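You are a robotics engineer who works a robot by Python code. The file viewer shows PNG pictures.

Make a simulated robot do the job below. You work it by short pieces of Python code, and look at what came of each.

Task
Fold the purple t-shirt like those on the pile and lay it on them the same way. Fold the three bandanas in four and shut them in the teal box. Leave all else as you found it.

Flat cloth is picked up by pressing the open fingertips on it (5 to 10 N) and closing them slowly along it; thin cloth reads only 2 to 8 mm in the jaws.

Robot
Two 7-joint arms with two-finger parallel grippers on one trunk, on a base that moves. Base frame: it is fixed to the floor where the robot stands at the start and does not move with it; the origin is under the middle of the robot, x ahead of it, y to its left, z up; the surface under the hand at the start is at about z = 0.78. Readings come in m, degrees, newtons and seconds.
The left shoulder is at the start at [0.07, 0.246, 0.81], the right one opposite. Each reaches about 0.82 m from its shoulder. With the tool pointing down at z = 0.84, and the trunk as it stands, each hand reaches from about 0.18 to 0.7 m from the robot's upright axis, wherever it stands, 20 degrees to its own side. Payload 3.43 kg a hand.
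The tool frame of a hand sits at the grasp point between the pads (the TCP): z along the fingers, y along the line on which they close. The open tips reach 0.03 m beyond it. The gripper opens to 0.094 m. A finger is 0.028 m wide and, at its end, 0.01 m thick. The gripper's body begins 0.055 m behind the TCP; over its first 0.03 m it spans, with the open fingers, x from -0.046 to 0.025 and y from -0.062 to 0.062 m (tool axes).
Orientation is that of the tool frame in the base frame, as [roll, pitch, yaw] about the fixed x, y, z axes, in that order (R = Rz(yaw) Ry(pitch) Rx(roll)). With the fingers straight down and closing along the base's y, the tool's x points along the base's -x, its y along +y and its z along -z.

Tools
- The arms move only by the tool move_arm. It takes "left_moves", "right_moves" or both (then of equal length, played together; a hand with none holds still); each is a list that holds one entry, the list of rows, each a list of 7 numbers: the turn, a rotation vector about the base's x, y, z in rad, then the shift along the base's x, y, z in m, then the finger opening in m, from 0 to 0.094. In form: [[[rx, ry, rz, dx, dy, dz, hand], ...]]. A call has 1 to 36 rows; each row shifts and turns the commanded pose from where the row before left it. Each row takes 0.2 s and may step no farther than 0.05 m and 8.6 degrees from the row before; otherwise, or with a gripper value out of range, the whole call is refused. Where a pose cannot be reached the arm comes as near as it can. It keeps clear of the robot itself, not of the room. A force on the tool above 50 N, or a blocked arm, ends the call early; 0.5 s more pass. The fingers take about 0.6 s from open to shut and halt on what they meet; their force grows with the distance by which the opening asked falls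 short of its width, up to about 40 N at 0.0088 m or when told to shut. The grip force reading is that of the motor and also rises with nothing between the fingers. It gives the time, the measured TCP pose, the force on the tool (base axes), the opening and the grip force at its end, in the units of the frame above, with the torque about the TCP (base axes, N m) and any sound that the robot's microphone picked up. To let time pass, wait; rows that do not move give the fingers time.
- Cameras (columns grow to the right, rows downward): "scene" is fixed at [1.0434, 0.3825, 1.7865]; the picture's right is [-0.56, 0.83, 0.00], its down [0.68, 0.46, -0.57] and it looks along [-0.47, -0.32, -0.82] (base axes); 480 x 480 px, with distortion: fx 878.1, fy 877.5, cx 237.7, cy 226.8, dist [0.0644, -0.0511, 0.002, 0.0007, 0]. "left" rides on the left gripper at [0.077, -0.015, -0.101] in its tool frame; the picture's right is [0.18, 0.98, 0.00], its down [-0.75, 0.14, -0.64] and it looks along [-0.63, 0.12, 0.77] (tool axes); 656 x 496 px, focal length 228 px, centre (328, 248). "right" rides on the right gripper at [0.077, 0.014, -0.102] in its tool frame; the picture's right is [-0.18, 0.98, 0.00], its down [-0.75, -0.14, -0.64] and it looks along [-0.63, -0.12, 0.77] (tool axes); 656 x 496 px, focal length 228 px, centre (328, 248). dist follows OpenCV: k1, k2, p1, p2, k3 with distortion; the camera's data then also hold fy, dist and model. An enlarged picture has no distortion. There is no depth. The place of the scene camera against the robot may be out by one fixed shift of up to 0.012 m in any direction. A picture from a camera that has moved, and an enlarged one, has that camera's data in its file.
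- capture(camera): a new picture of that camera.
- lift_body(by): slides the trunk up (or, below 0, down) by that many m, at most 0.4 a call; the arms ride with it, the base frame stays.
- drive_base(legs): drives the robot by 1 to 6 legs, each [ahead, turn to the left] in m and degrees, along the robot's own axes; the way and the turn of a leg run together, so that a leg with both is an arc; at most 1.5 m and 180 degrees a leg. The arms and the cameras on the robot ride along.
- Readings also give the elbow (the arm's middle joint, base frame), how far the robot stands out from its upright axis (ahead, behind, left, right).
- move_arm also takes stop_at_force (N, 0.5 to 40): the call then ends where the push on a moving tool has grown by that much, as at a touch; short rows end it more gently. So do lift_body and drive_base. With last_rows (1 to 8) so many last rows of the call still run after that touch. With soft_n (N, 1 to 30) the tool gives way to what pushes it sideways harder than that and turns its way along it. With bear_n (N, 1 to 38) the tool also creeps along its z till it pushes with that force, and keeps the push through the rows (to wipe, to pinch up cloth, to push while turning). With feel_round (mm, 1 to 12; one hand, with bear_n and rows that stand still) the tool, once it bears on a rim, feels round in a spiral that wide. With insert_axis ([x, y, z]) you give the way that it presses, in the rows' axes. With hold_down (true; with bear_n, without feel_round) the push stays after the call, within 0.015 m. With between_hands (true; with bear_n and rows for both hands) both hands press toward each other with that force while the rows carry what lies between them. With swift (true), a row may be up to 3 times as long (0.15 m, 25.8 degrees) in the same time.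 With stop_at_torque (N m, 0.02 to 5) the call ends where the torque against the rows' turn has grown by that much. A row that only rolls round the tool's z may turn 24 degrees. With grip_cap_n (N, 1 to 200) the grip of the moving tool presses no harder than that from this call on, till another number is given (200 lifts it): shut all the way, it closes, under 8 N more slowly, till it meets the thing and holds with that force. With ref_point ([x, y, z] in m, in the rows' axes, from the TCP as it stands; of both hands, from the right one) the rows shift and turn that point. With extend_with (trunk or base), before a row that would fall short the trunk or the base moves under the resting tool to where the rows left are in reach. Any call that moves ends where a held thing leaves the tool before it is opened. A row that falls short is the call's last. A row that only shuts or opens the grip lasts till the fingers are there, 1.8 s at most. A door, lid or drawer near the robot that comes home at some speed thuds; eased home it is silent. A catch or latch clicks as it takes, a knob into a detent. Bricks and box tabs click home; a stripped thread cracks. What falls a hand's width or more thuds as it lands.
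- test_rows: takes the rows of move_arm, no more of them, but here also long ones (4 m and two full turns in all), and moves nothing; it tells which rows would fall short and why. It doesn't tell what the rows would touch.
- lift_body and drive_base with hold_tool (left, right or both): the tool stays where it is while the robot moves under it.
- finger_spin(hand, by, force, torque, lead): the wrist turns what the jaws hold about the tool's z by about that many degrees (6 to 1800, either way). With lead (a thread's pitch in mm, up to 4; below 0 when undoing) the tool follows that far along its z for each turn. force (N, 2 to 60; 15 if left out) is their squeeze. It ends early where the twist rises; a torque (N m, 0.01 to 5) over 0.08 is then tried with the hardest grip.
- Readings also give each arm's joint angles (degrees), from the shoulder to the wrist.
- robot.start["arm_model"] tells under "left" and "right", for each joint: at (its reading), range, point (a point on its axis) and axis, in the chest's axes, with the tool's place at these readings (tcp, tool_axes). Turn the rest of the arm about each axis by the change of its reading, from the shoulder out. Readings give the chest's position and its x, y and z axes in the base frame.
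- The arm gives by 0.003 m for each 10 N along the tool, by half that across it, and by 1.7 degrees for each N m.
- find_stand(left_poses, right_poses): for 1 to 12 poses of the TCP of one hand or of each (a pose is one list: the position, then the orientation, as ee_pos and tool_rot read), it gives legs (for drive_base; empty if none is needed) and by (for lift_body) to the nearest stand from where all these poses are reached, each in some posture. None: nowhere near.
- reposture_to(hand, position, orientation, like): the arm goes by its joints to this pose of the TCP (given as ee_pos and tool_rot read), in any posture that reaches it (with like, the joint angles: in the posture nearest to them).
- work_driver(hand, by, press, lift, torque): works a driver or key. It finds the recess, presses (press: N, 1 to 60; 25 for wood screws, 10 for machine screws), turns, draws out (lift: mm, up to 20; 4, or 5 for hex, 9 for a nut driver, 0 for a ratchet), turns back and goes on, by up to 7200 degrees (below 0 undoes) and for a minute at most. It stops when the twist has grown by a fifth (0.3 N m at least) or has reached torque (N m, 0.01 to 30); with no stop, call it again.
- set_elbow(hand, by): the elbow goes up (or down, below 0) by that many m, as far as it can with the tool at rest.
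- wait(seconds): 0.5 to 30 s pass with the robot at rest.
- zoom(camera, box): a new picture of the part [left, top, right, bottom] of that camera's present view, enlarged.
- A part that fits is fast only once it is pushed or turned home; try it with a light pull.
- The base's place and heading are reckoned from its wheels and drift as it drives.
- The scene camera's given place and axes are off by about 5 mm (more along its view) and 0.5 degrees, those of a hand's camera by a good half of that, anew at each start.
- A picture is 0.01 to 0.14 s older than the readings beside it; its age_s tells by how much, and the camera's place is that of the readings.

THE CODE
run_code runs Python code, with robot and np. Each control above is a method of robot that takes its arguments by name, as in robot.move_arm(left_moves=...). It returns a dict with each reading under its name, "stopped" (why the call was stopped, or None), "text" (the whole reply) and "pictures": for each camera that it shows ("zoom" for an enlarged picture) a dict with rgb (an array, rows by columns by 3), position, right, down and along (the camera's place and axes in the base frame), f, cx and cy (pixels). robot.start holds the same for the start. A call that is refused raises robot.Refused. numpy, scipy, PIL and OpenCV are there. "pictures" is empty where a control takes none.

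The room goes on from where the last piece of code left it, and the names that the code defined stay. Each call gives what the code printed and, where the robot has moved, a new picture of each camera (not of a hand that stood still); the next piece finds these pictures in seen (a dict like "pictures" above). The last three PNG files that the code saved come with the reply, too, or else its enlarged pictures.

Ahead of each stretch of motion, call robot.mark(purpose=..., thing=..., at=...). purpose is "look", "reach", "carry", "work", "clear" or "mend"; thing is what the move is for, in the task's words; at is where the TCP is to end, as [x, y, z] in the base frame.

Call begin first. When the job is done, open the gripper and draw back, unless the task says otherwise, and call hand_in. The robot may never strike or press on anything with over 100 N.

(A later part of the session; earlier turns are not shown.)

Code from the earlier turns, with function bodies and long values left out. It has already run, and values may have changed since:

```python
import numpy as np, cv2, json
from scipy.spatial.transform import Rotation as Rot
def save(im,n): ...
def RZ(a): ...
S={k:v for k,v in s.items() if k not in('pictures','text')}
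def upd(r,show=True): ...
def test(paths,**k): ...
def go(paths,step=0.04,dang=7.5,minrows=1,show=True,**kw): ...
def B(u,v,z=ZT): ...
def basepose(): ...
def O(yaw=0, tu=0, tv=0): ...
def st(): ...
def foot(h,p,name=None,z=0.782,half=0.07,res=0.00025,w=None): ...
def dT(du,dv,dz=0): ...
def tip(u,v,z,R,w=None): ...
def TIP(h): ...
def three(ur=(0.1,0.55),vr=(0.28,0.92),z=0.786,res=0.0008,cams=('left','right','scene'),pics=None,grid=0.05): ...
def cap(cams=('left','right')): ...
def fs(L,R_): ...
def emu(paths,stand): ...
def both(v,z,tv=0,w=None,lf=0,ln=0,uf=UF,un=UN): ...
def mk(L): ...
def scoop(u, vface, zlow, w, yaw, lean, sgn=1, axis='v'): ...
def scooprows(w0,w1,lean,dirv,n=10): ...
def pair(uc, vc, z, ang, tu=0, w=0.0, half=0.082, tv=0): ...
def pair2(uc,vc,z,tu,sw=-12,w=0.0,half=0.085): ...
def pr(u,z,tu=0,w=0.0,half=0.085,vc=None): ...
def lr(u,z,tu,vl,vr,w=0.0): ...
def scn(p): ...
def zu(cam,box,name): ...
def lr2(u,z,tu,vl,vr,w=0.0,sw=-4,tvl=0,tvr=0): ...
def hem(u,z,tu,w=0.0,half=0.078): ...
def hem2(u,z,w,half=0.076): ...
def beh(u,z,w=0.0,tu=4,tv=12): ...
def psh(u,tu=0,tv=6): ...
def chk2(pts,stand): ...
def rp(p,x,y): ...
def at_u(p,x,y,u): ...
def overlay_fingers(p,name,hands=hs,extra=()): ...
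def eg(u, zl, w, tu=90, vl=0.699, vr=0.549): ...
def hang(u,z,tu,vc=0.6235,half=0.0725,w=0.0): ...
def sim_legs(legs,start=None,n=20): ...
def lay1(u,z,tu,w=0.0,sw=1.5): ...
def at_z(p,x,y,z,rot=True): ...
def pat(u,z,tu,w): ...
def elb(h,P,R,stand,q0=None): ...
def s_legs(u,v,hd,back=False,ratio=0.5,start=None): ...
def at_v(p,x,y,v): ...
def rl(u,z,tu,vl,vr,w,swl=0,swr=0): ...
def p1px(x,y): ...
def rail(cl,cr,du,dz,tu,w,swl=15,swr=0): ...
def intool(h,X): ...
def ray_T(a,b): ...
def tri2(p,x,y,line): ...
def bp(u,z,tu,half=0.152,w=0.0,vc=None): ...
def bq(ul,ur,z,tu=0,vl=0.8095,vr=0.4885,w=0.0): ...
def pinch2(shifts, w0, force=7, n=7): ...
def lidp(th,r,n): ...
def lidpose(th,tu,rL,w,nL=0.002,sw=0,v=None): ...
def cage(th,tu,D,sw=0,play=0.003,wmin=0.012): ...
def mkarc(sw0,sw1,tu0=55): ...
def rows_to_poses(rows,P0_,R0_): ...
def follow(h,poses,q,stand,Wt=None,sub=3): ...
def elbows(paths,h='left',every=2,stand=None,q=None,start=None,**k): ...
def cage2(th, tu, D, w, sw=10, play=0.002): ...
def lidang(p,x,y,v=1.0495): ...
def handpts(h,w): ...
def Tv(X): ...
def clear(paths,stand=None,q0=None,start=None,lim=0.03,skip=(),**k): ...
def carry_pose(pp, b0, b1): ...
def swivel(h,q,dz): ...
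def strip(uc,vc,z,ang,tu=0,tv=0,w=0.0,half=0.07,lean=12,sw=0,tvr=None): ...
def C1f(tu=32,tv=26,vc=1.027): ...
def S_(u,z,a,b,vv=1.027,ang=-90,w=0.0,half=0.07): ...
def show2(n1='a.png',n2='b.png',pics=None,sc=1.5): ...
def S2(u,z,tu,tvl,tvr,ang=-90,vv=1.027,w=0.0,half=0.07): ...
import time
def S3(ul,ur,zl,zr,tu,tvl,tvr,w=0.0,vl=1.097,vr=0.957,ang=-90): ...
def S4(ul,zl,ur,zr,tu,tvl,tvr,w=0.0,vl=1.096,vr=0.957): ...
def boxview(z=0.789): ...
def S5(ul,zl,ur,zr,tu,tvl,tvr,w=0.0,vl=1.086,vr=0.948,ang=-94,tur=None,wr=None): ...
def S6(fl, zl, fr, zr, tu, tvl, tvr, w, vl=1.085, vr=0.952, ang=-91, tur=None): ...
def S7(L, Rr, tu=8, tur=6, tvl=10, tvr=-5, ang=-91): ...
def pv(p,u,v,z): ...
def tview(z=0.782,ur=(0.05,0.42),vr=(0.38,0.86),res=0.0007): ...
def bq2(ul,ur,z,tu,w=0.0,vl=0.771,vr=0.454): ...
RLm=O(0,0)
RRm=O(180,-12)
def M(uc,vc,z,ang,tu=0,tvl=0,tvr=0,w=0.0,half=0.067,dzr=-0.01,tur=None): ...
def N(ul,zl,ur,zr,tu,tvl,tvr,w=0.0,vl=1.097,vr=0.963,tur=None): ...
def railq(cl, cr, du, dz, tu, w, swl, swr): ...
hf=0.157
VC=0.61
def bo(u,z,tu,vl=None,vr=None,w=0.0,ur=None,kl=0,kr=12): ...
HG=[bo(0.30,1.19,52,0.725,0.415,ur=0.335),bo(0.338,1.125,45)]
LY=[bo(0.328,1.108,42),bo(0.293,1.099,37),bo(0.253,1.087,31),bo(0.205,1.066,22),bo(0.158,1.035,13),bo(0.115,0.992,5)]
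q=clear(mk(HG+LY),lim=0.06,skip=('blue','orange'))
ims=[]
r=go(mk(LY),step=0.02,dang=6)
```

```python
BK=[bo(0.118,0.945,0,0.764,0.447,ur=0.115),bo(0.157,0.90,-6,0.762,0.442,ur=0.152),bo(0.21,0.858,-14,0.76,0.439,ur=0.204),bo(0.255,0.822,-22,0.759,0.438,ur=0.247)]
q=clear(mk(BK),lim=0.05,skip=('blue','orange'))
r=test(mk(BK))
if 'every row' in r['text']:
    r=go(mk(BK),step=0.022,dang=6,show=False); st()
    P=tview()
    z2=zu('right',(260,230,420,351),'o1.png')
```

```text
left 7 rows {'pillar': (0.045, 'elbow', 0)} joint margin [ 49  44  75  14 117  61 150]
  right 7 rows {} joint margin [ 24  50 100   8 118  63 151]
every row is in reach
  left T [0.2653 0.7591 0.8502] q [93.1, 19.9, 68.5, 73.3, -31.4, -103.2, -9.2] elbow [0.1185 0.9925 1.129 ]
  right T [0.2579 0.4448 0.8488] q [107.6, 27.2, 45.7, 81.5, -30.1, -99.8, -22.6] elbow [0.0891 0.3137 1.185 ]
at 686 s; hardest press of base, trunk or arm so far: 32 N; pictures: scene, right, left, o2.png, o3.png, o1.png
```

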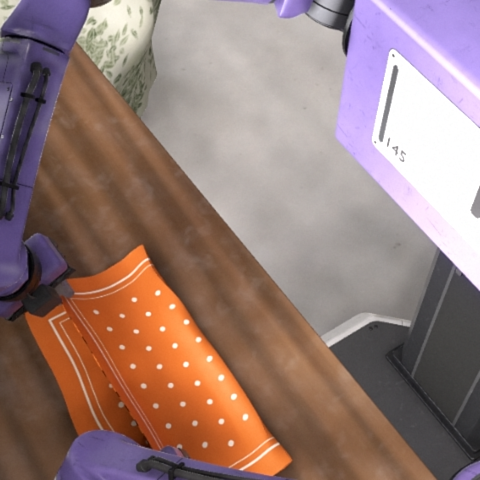

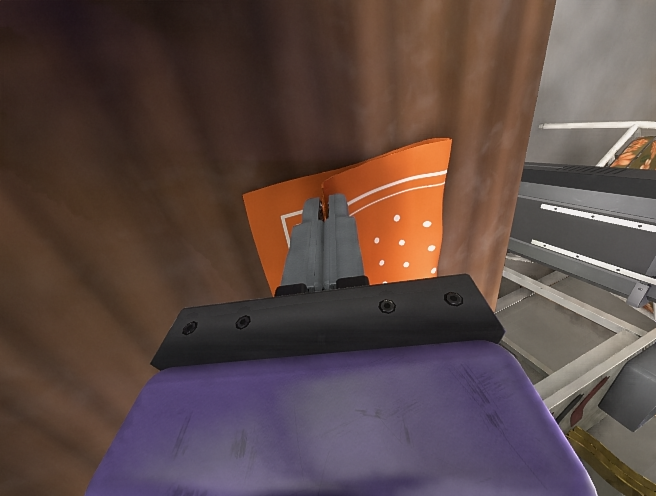

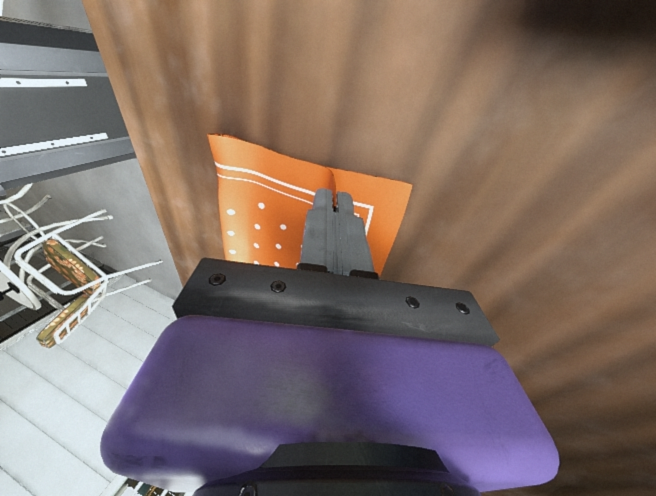

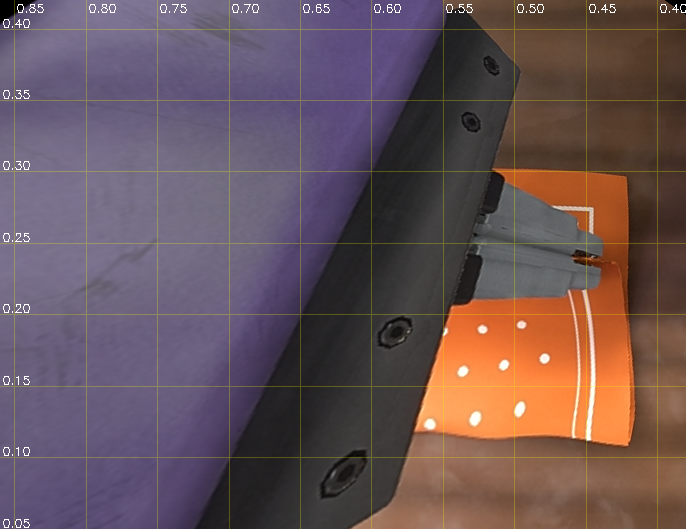

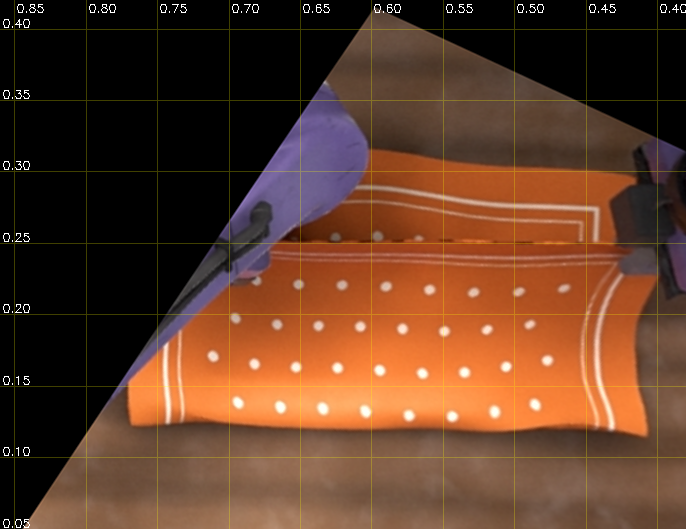

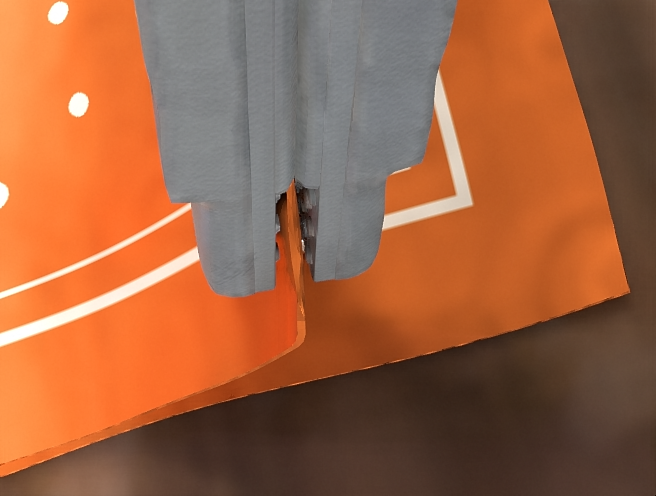

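```python
def bo2(ul,ur,z,tu,w=0.0,kr=12): return bo(ul,z,tu,0.759,0.438,w,ur=ur,kr=kr)
BE=[bo2(0.275,0.267,0.806,-25),bo2(0.284,0.276,0.7965,-25)]
RL=[bo2(0.288,0.28,0.7965,-25,0.016),bo2(0.306,0.298,0.7965,-24,0.017),bo2(0.326,0.318,0.801,-20,0.018),bo2(0.328,0.32,0.85,-10,0.03,6)]
r=test(mk(BE+RL))
if 'every row' in r['text']:
    r=go(mk(BE),step=0.012,dang=6,show=False)
    robot.mark(purpose='clear',thing='orange bandana',at=[float(x) for x in RL[-1][0][0]])
    r=go(mk(RL[:1]),minrows=2,show=False)
    r=go(mk(RL[1:]),step=0.014,dang=6,show=False); st()
    P=tview()
```

```text
every row is in reach
  left T [0.3337 0.7586 0.8795] q [95.7, 16.4, 69.7, 64.9, -39.0, -99.4, -14.2] elbow [0.1211 0.9752 1.143 ]
  right T [0.325  0.441  0.8794] q [108.6, 28.8, 49.7, 75.3, -36.4, -92.3, -29.1] elbow [0.0849 0.3077 1.191 ]
at 690 s; hardest press of base, trunk or arm so far: 32 N; pictures: scene, right, left, o1.png, o2.png, o3.png
```

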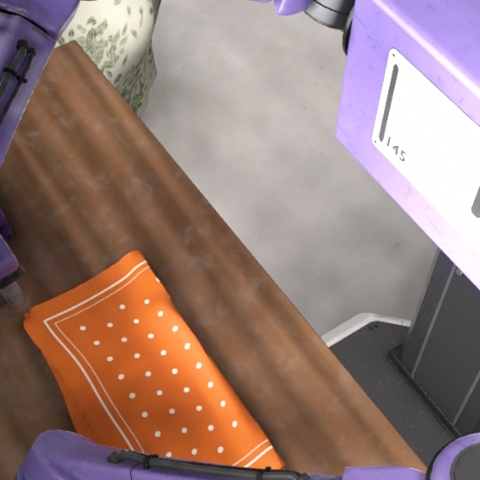

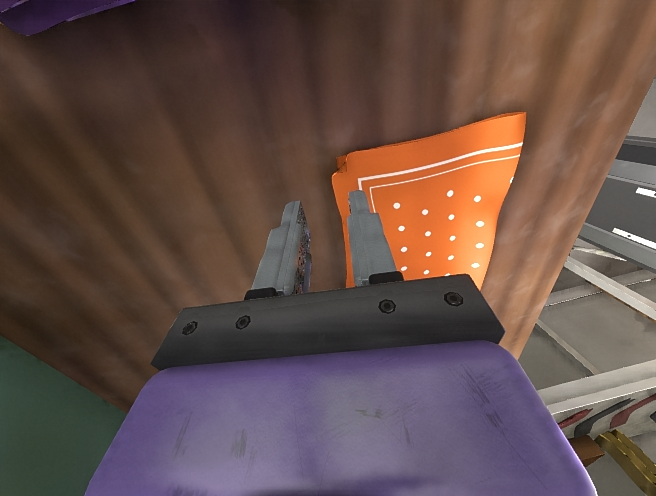

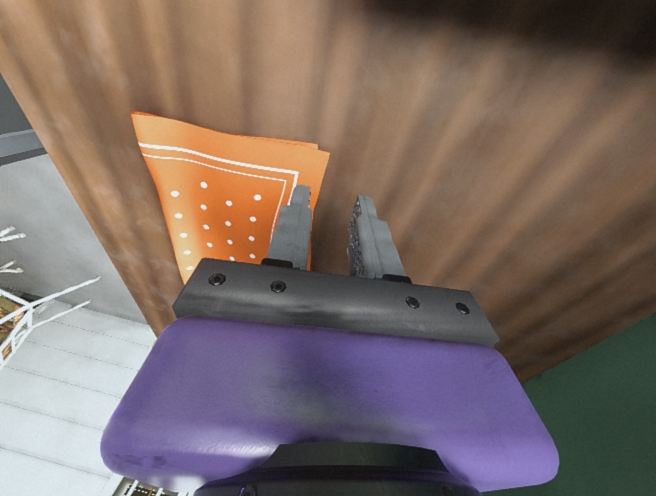

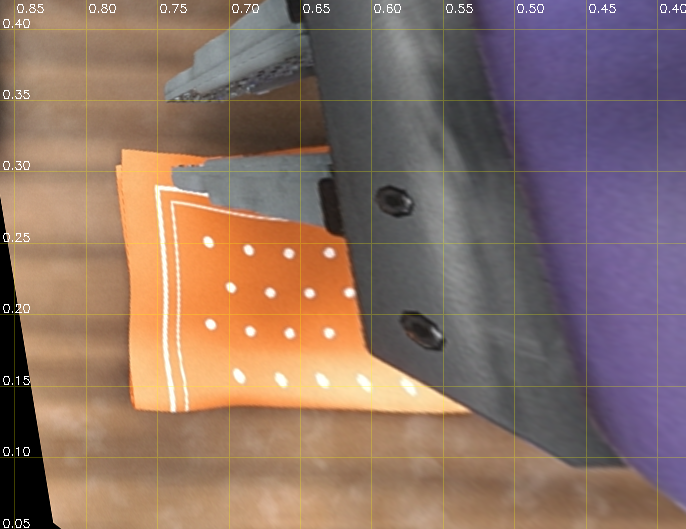

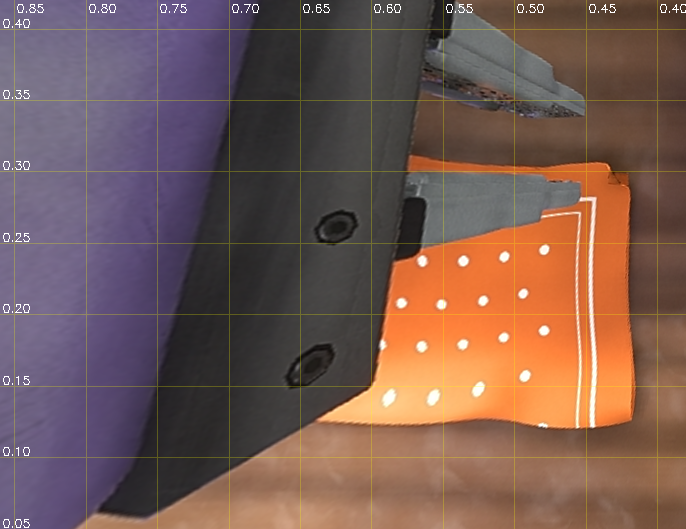

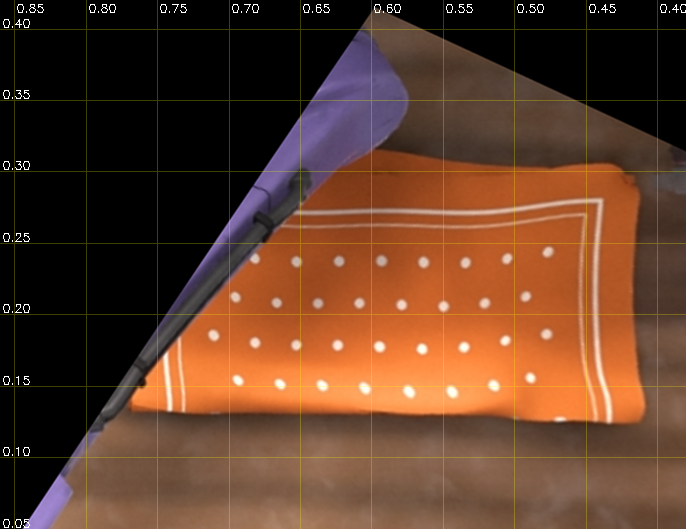

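```python
AP=[(tip(0.25,0.71,0.875,O(-50,-3),0.036),tip(0.318,0.49,0.875,RZ(-45)*O(180,-8),0.04)),
    (tip(0.153,0.61,0.85,O(-5,0),0.036),tip(0.295,0.585,0.85,RZ(-5)*O(180,-12),0.04)),
    (tip(0.14,0.597,0.815,RLm,0.036),tip(0.29,0.597,0.81,RRm,0.04))]
q=clear(mk(AP),lim=0.06,skip=('blue','orange')); print({h:np.round(v) for h,v in q.items()})
r=test(mk(AP))
if 'every row' in r['text']:
    robot.mark(purpose='reach',thing='orange bandana',at=[float(x) for x in tip(0.29,0.597,0.784,RRm)[0]])
    r=go(mk(AP),step=0.035,dang=7.5,show=False); st()
    P=cap()
    foot('left',P['left'],'a.png',half=0.08); foot('right',P['right'],'b.png',half=0.08)
```

```text
left 14 rows {} joint margin [ 50  16  79  43 118  67  70]
  right 14 rows {} joint margin [ 61  40  77  63 121  65  70]
{'left': array([118.,  -7.,  52.,  99., -46., -58., 102.]), 'right': array([  92.,   17.,   70.,   71.,  -43.,  -96., -102.])}
every row is in reach
  left T [0.1395 0.597  0.8455] q [118.4, -8.3, 51.8, 97.9, -44.0, -57.3, 100.3] elbow [0.0924 0.8551 1.244 ]
  right T [0.296  0.5976 0.8391] q [91.4, 17.5, 70.3, 70.8, -43.2, -96.3, -101.8] elbow [0.113  0.3673 1.122 ]
at 694 s; hardest press of base, trunk or arm so far: 32 N; pictures: scene, right, left, a.png, b.png
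```

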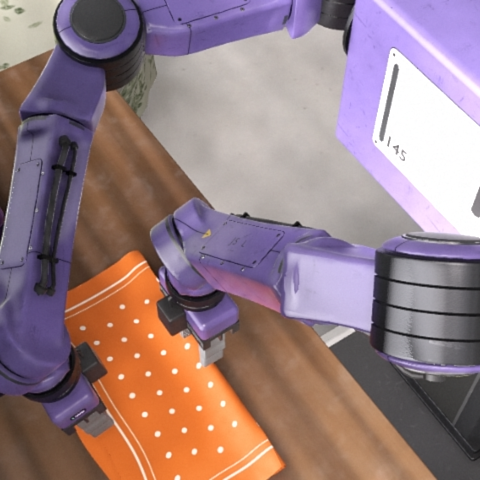

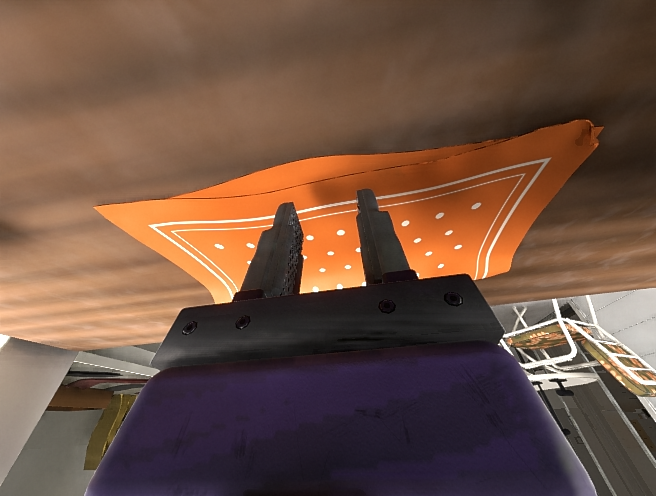

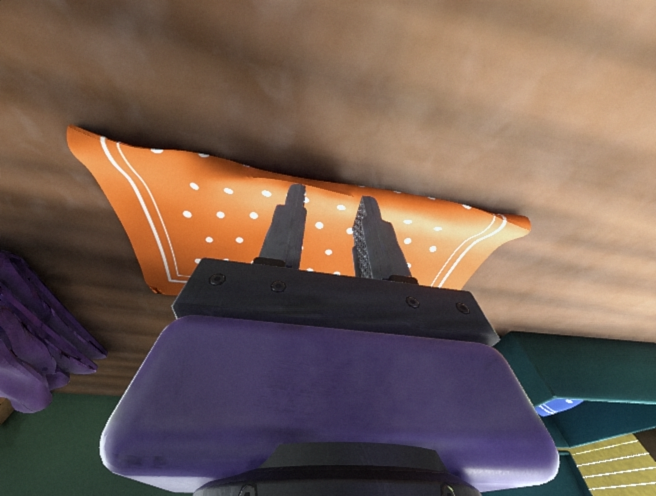

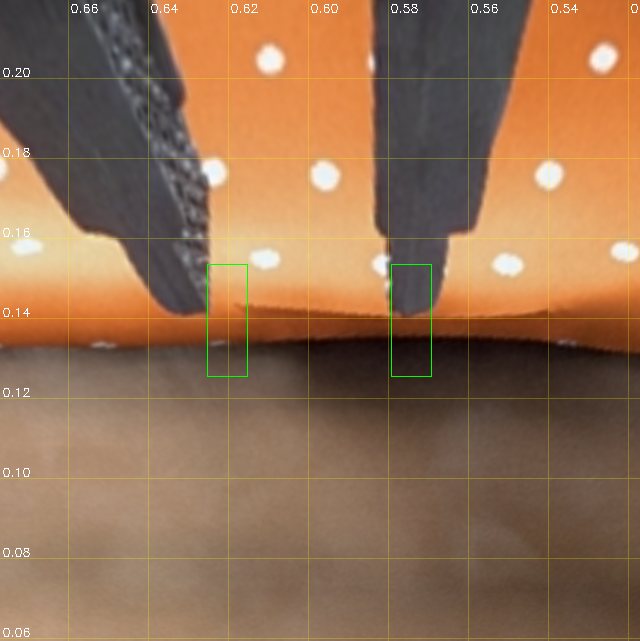

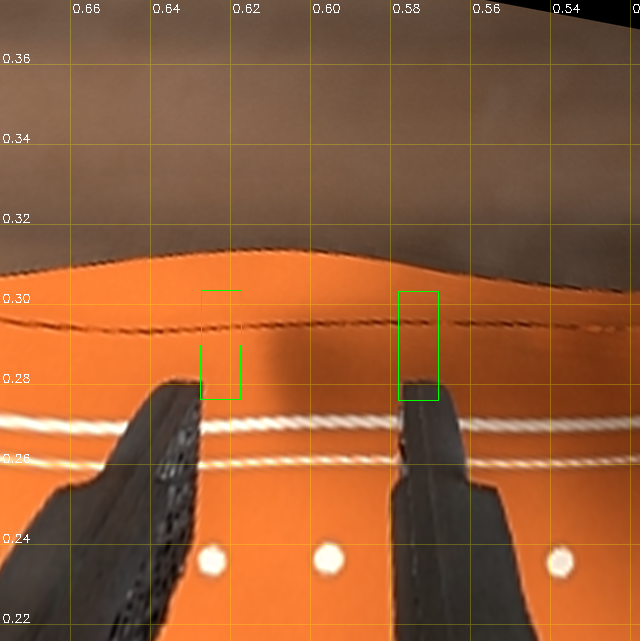

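```python
r=go({'right':[tip(0.29,0.597,0.787,RRm,0.04)]},step=0.015,show=False)
r=pinch2({'right':np.zeros(3)},{'right':0.04},force=8,n=7)
P=cap()
foot('left',P['left'],'a.png',half=0.08); z2=zu('right',(245,215,425,351),'b.png')
```

```text
touch {'right': (array([0.29  , 0.5967, 0.7844]), [0.2, 0.7, 7.8])} None
t 698.6 stopped: None
  left [0.6471, 0.0707, 0.8457] [179.8, -0.1, 158.2] F [-0.9, 0.1, -0.2] w 0.0362 g 0.1
  right [0.7927, 0.0127, 0.8138] [-179.9, 11.7, -21.3] F [-1.5, 0.2, 7.9] w 0.0043 g 40.3
  | right joints allow a turn about the tool's z of: [320.0, -80.0]
  | hardest press of base, trunk or arm so far: 32 N
  | stops so far: 1
at 699 s; hardest press of base, trunk or arm so far: 32 N; pictures: scene, right, a.png, b.png
```

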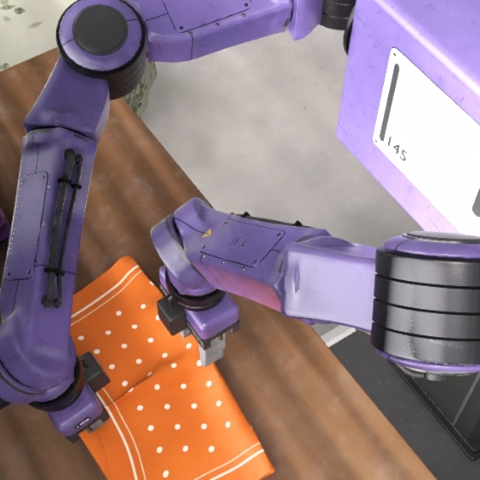

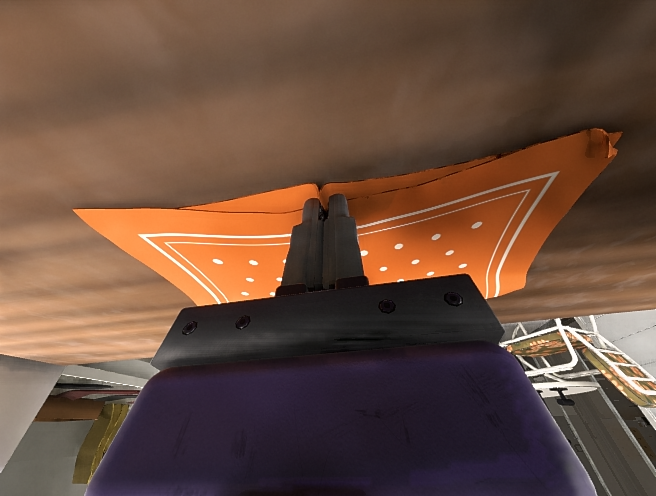

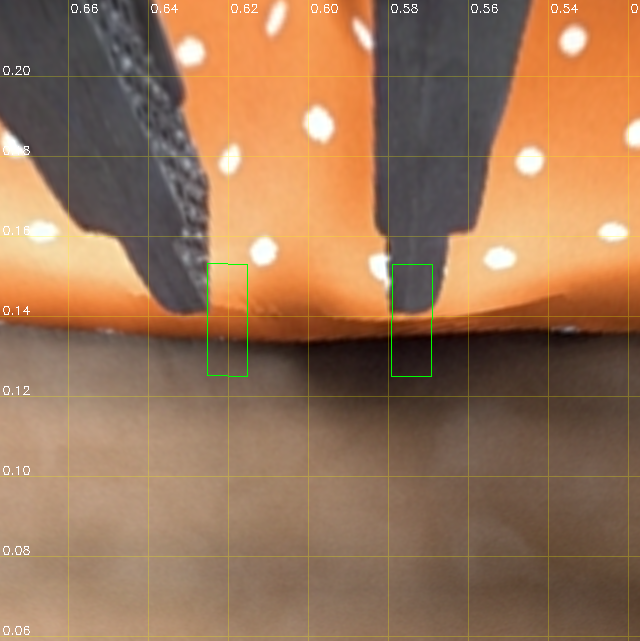

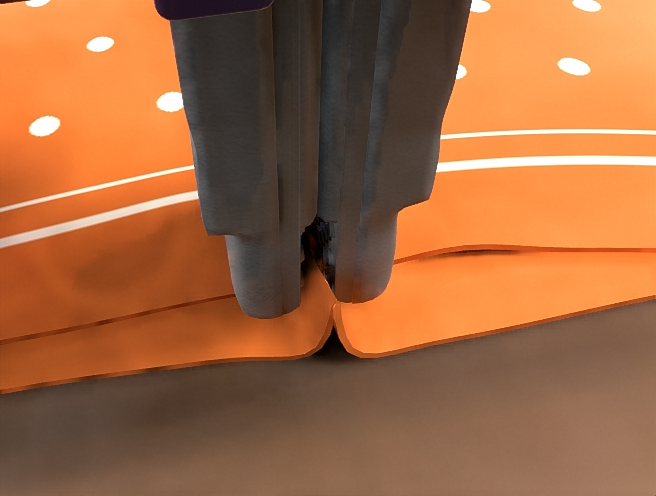

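```python
r=go({'left':[tip(0.146,0.597,0.786,RLm,0.04)]},step=0.015,show=False)
r=pinch2({'left':np.zeros(3)},{'left':0.04},force=8,n=7)
z1=zu('left',(240,215,420,351),'a.png'); z2=zu('right',(245,215,425,351),'b.png')
print(TIP('left'),TIP('right'))
```

```text
touch {'left': (array([0.1464, 0.5971, 0.7821]), [-1.2, 1.5, 8.6])} None
t 704.3 stopped: None
  left [0.6538, 0.0681, 0.8121] [-179.9, 0.3, 158.3] F [-1.1, -0.9, 7.2] w 0.0027 g 36.8
  right [0.7926, 0.0128, 0.8138] [-179.9, 11.6, -21.3] F [-0.4, 0.3, 7.2] w 0.0043 g 40.2
  | left joints allow a turn about the tool's z of: [290.0, -60.0]
  | hardest press of base, trunk or arm so far: 32 N
  | stops so far: 1
[0.1465 0.5969 0.7821] [0.2897 0.5968 0.7844]
at 704 s; hardest press of base, trunk or arm so far: 32 N; pictures: scene, left, a.png, b.png
```

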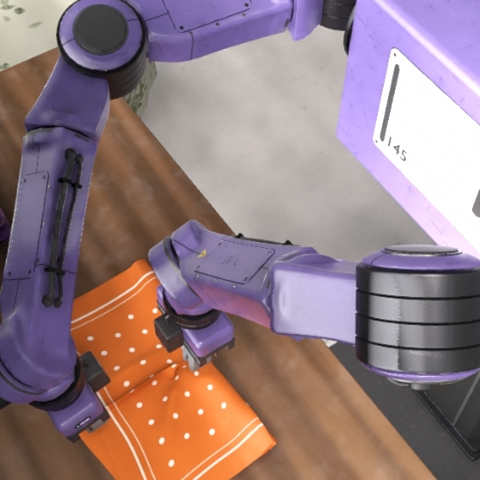

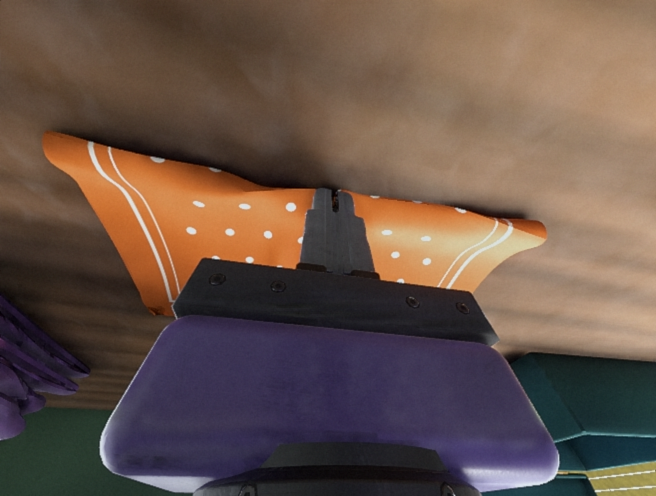

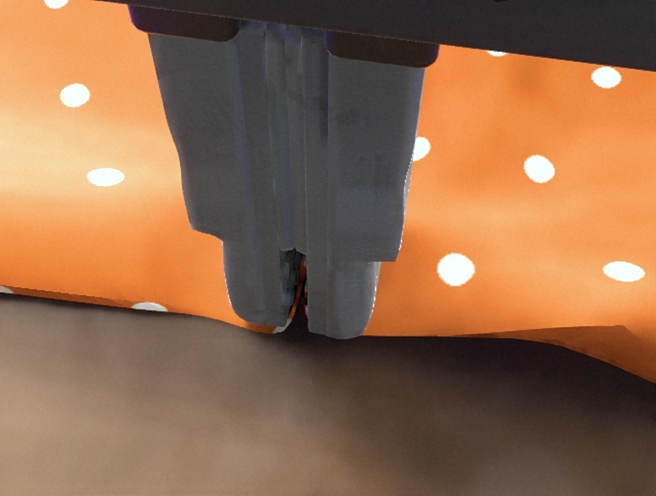

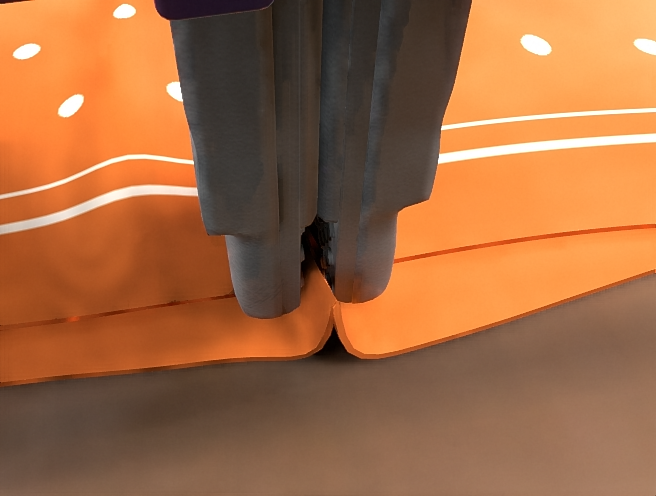

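```python
hh=0.0715
UP=[M(0.218,0.597,0.83,0,half=hh,dzr=0),M(0.218,0.597,0.90,0,half=hh,dzr=-0.002),M(0.22,0.60,0.975,-6,3,half=hh,dzr=-0.004)]
b0=basepose(); legs=[[0.035,21.7-b0[2]]]; b1=tuple(sim_legs(legs)[-1]); print(b0,b1)
tgt=M(0.42,1.015,1.07,-90,42,25,14,half=hh,dzr=-0.006)
A1=[M(0.25,0.65,1.03,-45,16,half=hh,dzr=-0.005),M(0.34,0.71,1.065,-90,36,16,8,half=hh,dzr=-0.006),carry_pose(tgt,b1,b0)]
q=clear(mk(UP+A1),lim=0.06,skip=('blue','orange')); print({h:np.round(v) for h,v in q.items()})
r=test(mk(UP+A1))
if 'every row' in r['text']:
    robot.mark(purpose='work',thing='orange bandana',at=[float(x) for x in UP[-1][0][0]])
    r=go(mk(UP),step=0.02,dang=6); st()
    P=show2()
```

```text
(np.float64(-0.236), np.float64(0.6738), np.float64(-0.8313146864317034)) (np.float64(-0.20179960288248638), np.float64(0.6800981397841012), np.float64(21.69999999999999))
  left 22 rows {} joint margin [34 16 72 30 72 65 72]
  right 22 rows {} joint margin [37 32 75 37 81 56 71]
{'left': array([111.,  30.,  75.,  80., -92., -73., -43.]), 'right': array([128.,   9.,  55.,  83., -82., -55.,  30.])}
every row is in reach
t 707.0 stopped: None
  left [0.6595, 0.0774, 1.001] [179.5, 2.8, 152.5] F [-0.1, -0.4, -0.4] w 0.0027 g 36.8
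  right [0.7906, 0.0078, 0.997] [-179.6, 9.1, -27.8] F [-1.0, 0.8, -0.4] w 0.0043 g 40.1
  | left joints allow a turn about the tool's z of: [330.0, -110.0]
  | right joints allow a turn about the tool's z of: [280.0, -120.0]
  | hardest press of base, trunk or arm so far: 32 N
  | stops so far: 1
  left T [0.1482 0.6077 1.001 ] q [133.1, 2.9, 63.7, 101.3, -29.2, -76.5, 95.9] elbow [0.0561 0.9085 1.313 ]
  right T [0.2957 0.5914 0.997 ] q [110.4, 21.9, 70.8, 77.9, -27.2, -106.9, -89.5] elbow [0.0936 0.3456 1.212 ]
at 708 s; hardest press of base, trunk or arm so far: 32 N; pictures: scene, right, left, a.png, b.png
```

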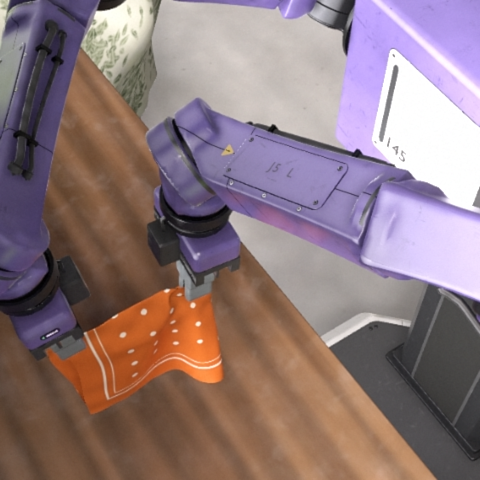

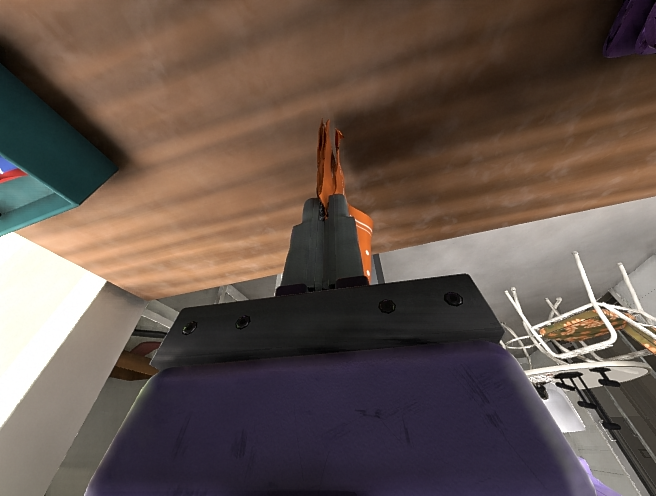

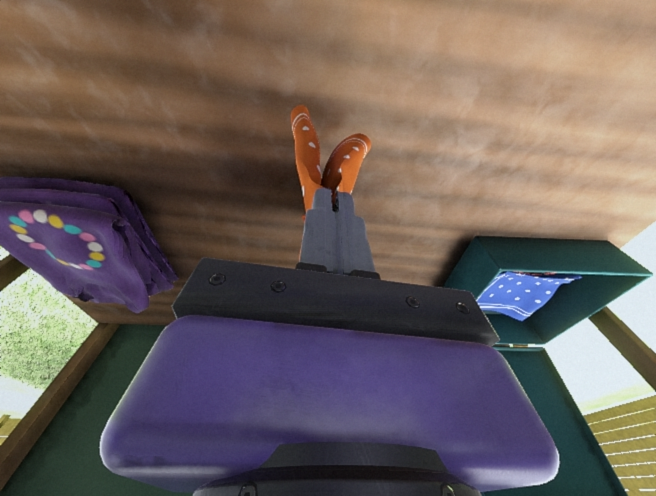

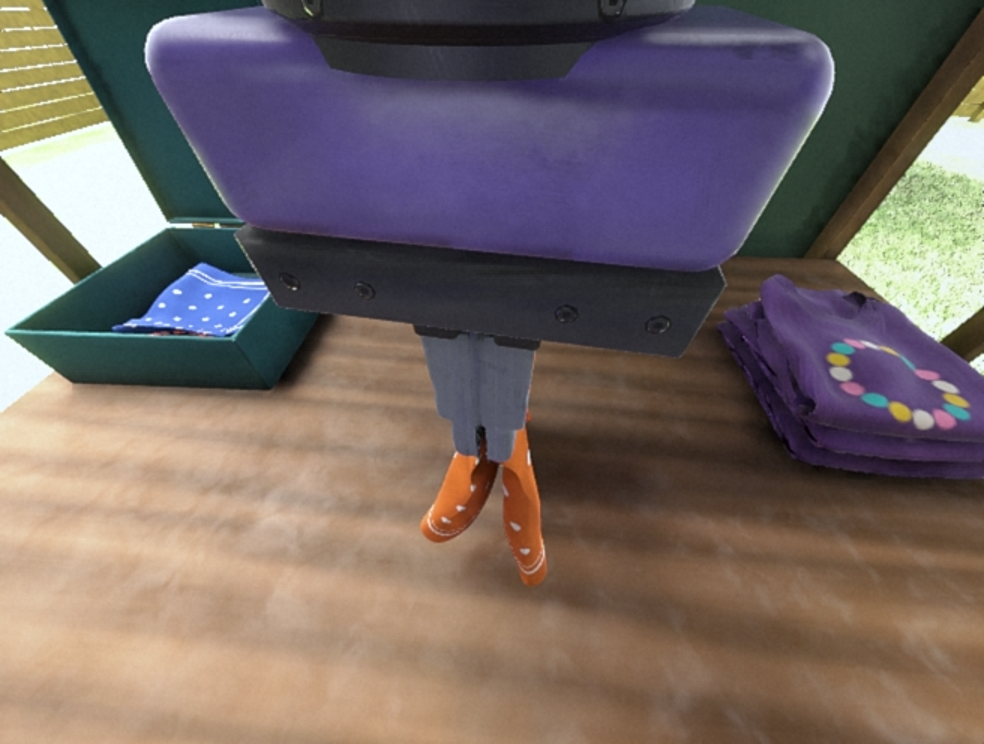

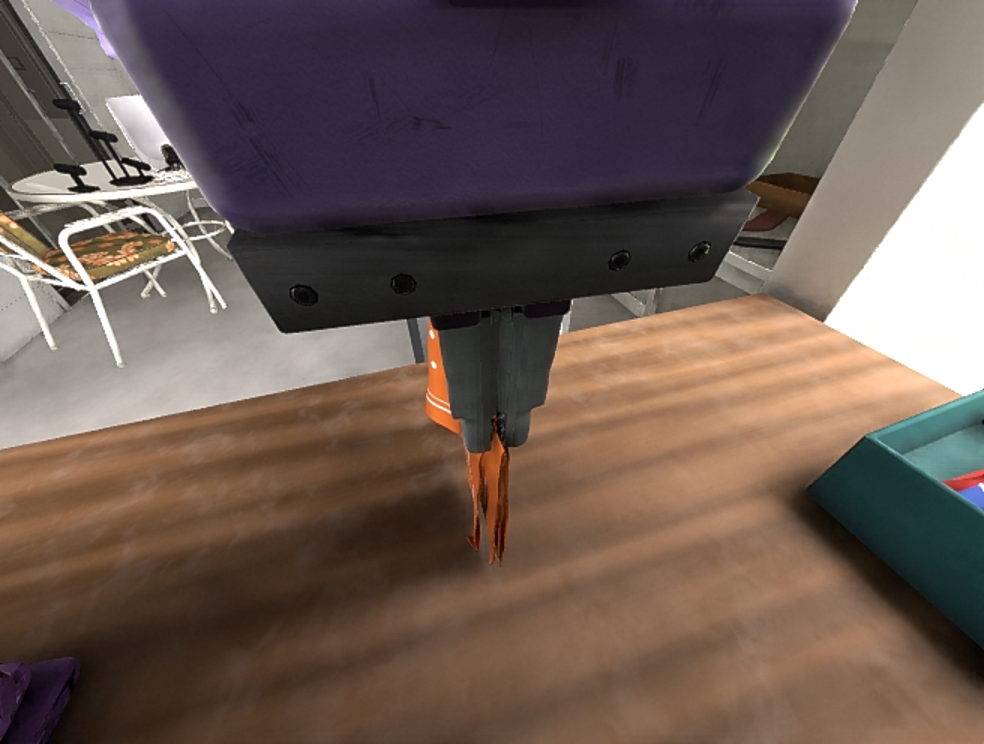

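```python
robot.mark(purpose='carry',thing='orange bandana',at=[float(x) for x in B(0.38,1.085,0.88)])
r=go(mk(A1),step=0.028,dang=7,show=False)
r=robot.set_elbow(hand='left',by=0.09); upd(r,False); st()
o=follow('left',[tgt[0][:2]],S['left_joint angles'],(*b1,S['chest position'][2])); print('elbow after drive',np.round(o[0][1],3))
if o[0][1][1]<1.095:
    r=robot.drive_base(legs=legs); upd(r,False); print(r['stopped'],basepose()); st()
    P=cap()
    three((0.28,0.6),(0.86,1.22),0.867,0.0005,('left',),P)
    show2('o2.png','o3.png',P,1.2)
```

```text
left T [0.4718 0.8105 1.0899] q [133.9, 15.0, 38.5, 79.6, -72.3, -46.6, -46.3] elbow [0.0576 0.978  1.305 ]
  right T [0.4171 0.6767 1.0834] q [128.2, 9.2, 54.7, 83.5, -82.6, -53.9, 29.4] elbow [0.0677 0.4053 1.29  ]
elbow after drive [-0.047  1.073  1.305]
None (np.float64(-0.2053), np.float64(0.6845), np.float64(22.068685313568295))
  left T [0.3981 1.0822 1.0903] q [133.8, 15.0, 38.5, 79.5, -72.3, -46.5, -46.6] elbow [-0.049   1.0755  1.305 ]
  right T [0.3992 0.9376 1.0834] q [128.3, 9.1, 54.5, 83.6, -82.6, -53.9, 29.7] elbow [0.1827 0.5521 1.29  ]
at 719 s; hardest press of base, trunk or arm so far: 32 N; pictures: scene, right, left, o1.png, o2.png, o3.png
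```

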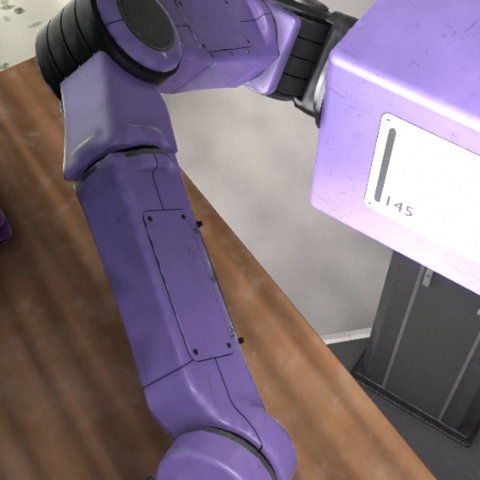

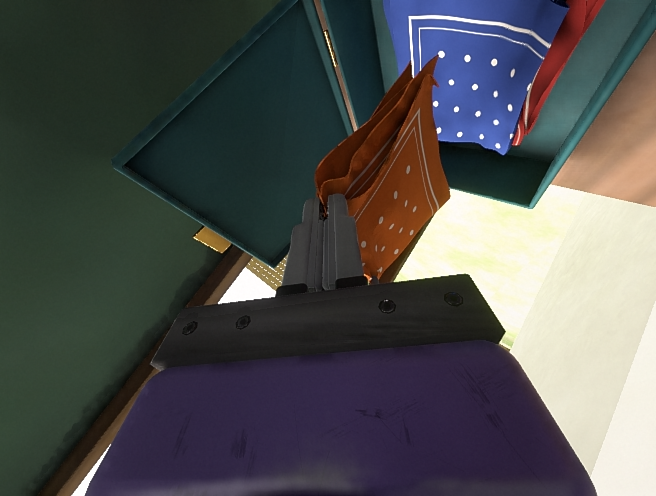

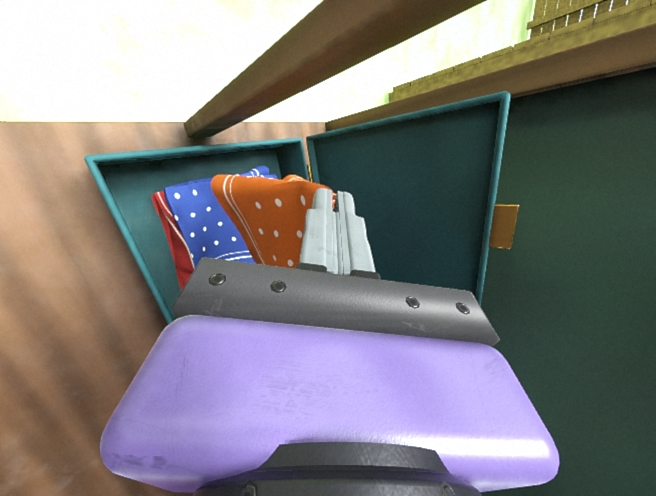

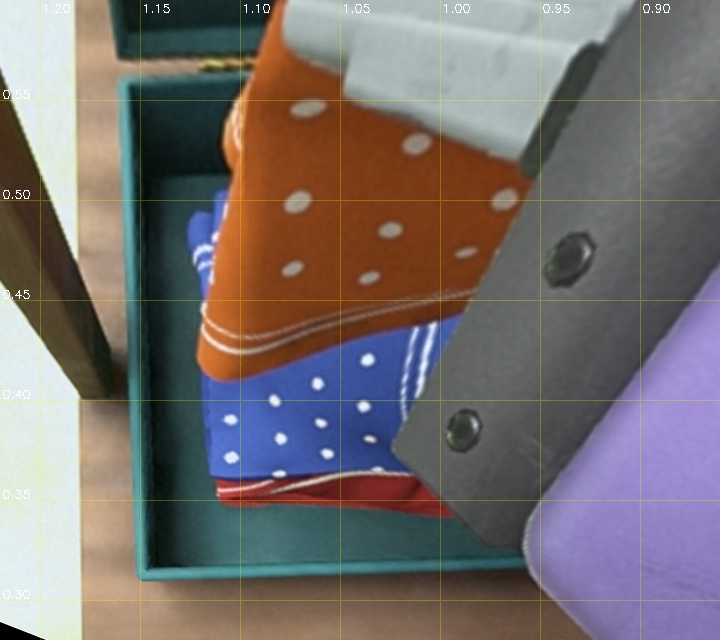

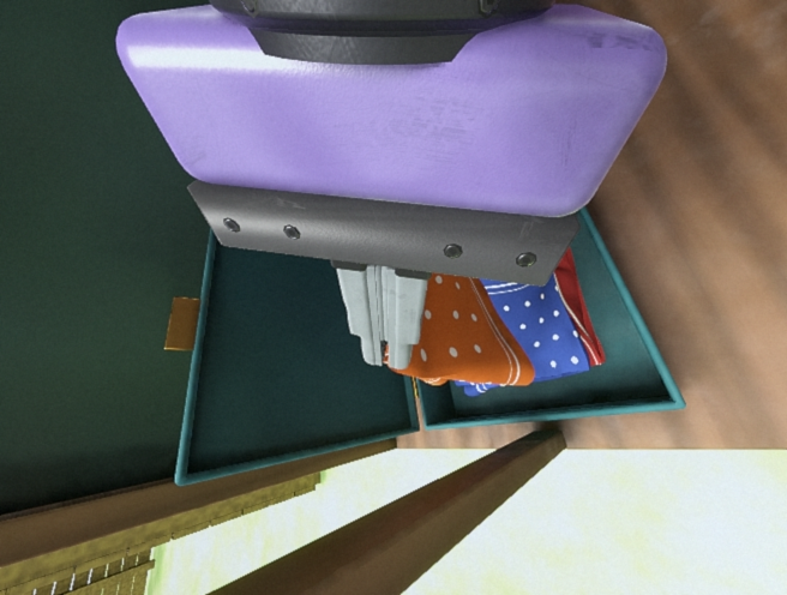

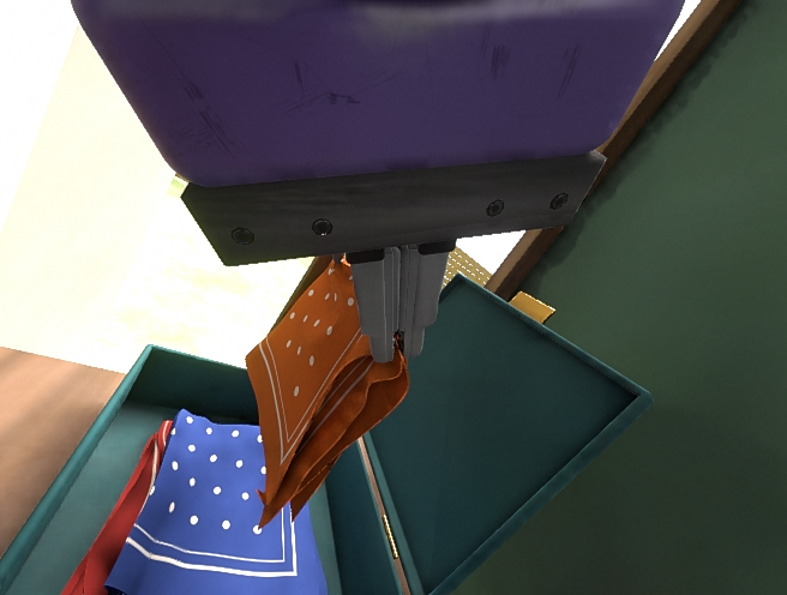

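```python
def N2(ul,zl,ur,zr,tu,tvl,tvr,vl,w=0.0,tur=None): return S5(ul,zl,ur,zr,tu,tvl,tvr,w,vl,vl-0.143,-90,tur)
IN=[N2(0.46,1.048,0.46,1.04,45,26,15,1.084),N2(0.472,1.02,0.472,1.008,47,27,16,1.08),N2(0.51,1.012,0.51,0.996,50,28,17,1.078),N2(0.538,1.005,0.535,0.988,52,29,17,1.078)]
LB=[N2(0.534,0.993,0.53,0.974,51,29,16,1.078),N2(0.505,0.982,0.503,0.963,47,27,13,1.08),N2(0.47,0.965,0.47,0.948,41,24,10,1.082),N2(0.437,0.94,0.44,0.923,33,20,7,1.084),N2(0.41,0.91,0.415,0.893,23,16,3,1.086),N2(0.392,0.877,0.397,0.864,14,12,-2,1.088,tur=11)]
clear(mk(IN+LB),lim=0.03,skip=('blue','orange'),step=0.02)
r=test(mk(IN+LB),step=0.03)
if 'every row' in r['text']:
    r=go(mk(IN),step=0.018,dang=6,show=False); st()
    P=show2()
```

```text
left 17 rows {'postL': (0.027, 'cam', 7), 'lid': (0.026, 'finger', 7)} joint margin [ 40  22 102  41  80  96 115]
  right 17 rows {'boxR': (0.022, 'finger', 16), 'lid': (0.028, 'finger', 7)} joint margin [ 44  23  86  50  57  93 133]
every row is in reach
  left T [0.5139 1.0681 1.0213] q [109.1, -1.1, 37.9, 43.9, -79.0, -33.0, -55.1] elbow [0.0367 1.0224 1.196 ]
  right T [0.5116 0.9236 1.0041] q [114.1, 5.2, 44.4, 67.0, -107.7, -39.6, 37.8] elbow [0.2089 0.5808 1.223 ]
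at 723 s; hardest press of base, trunk or arm so far: 32 N; pictures: scene, right, left, a.png, b.png
```

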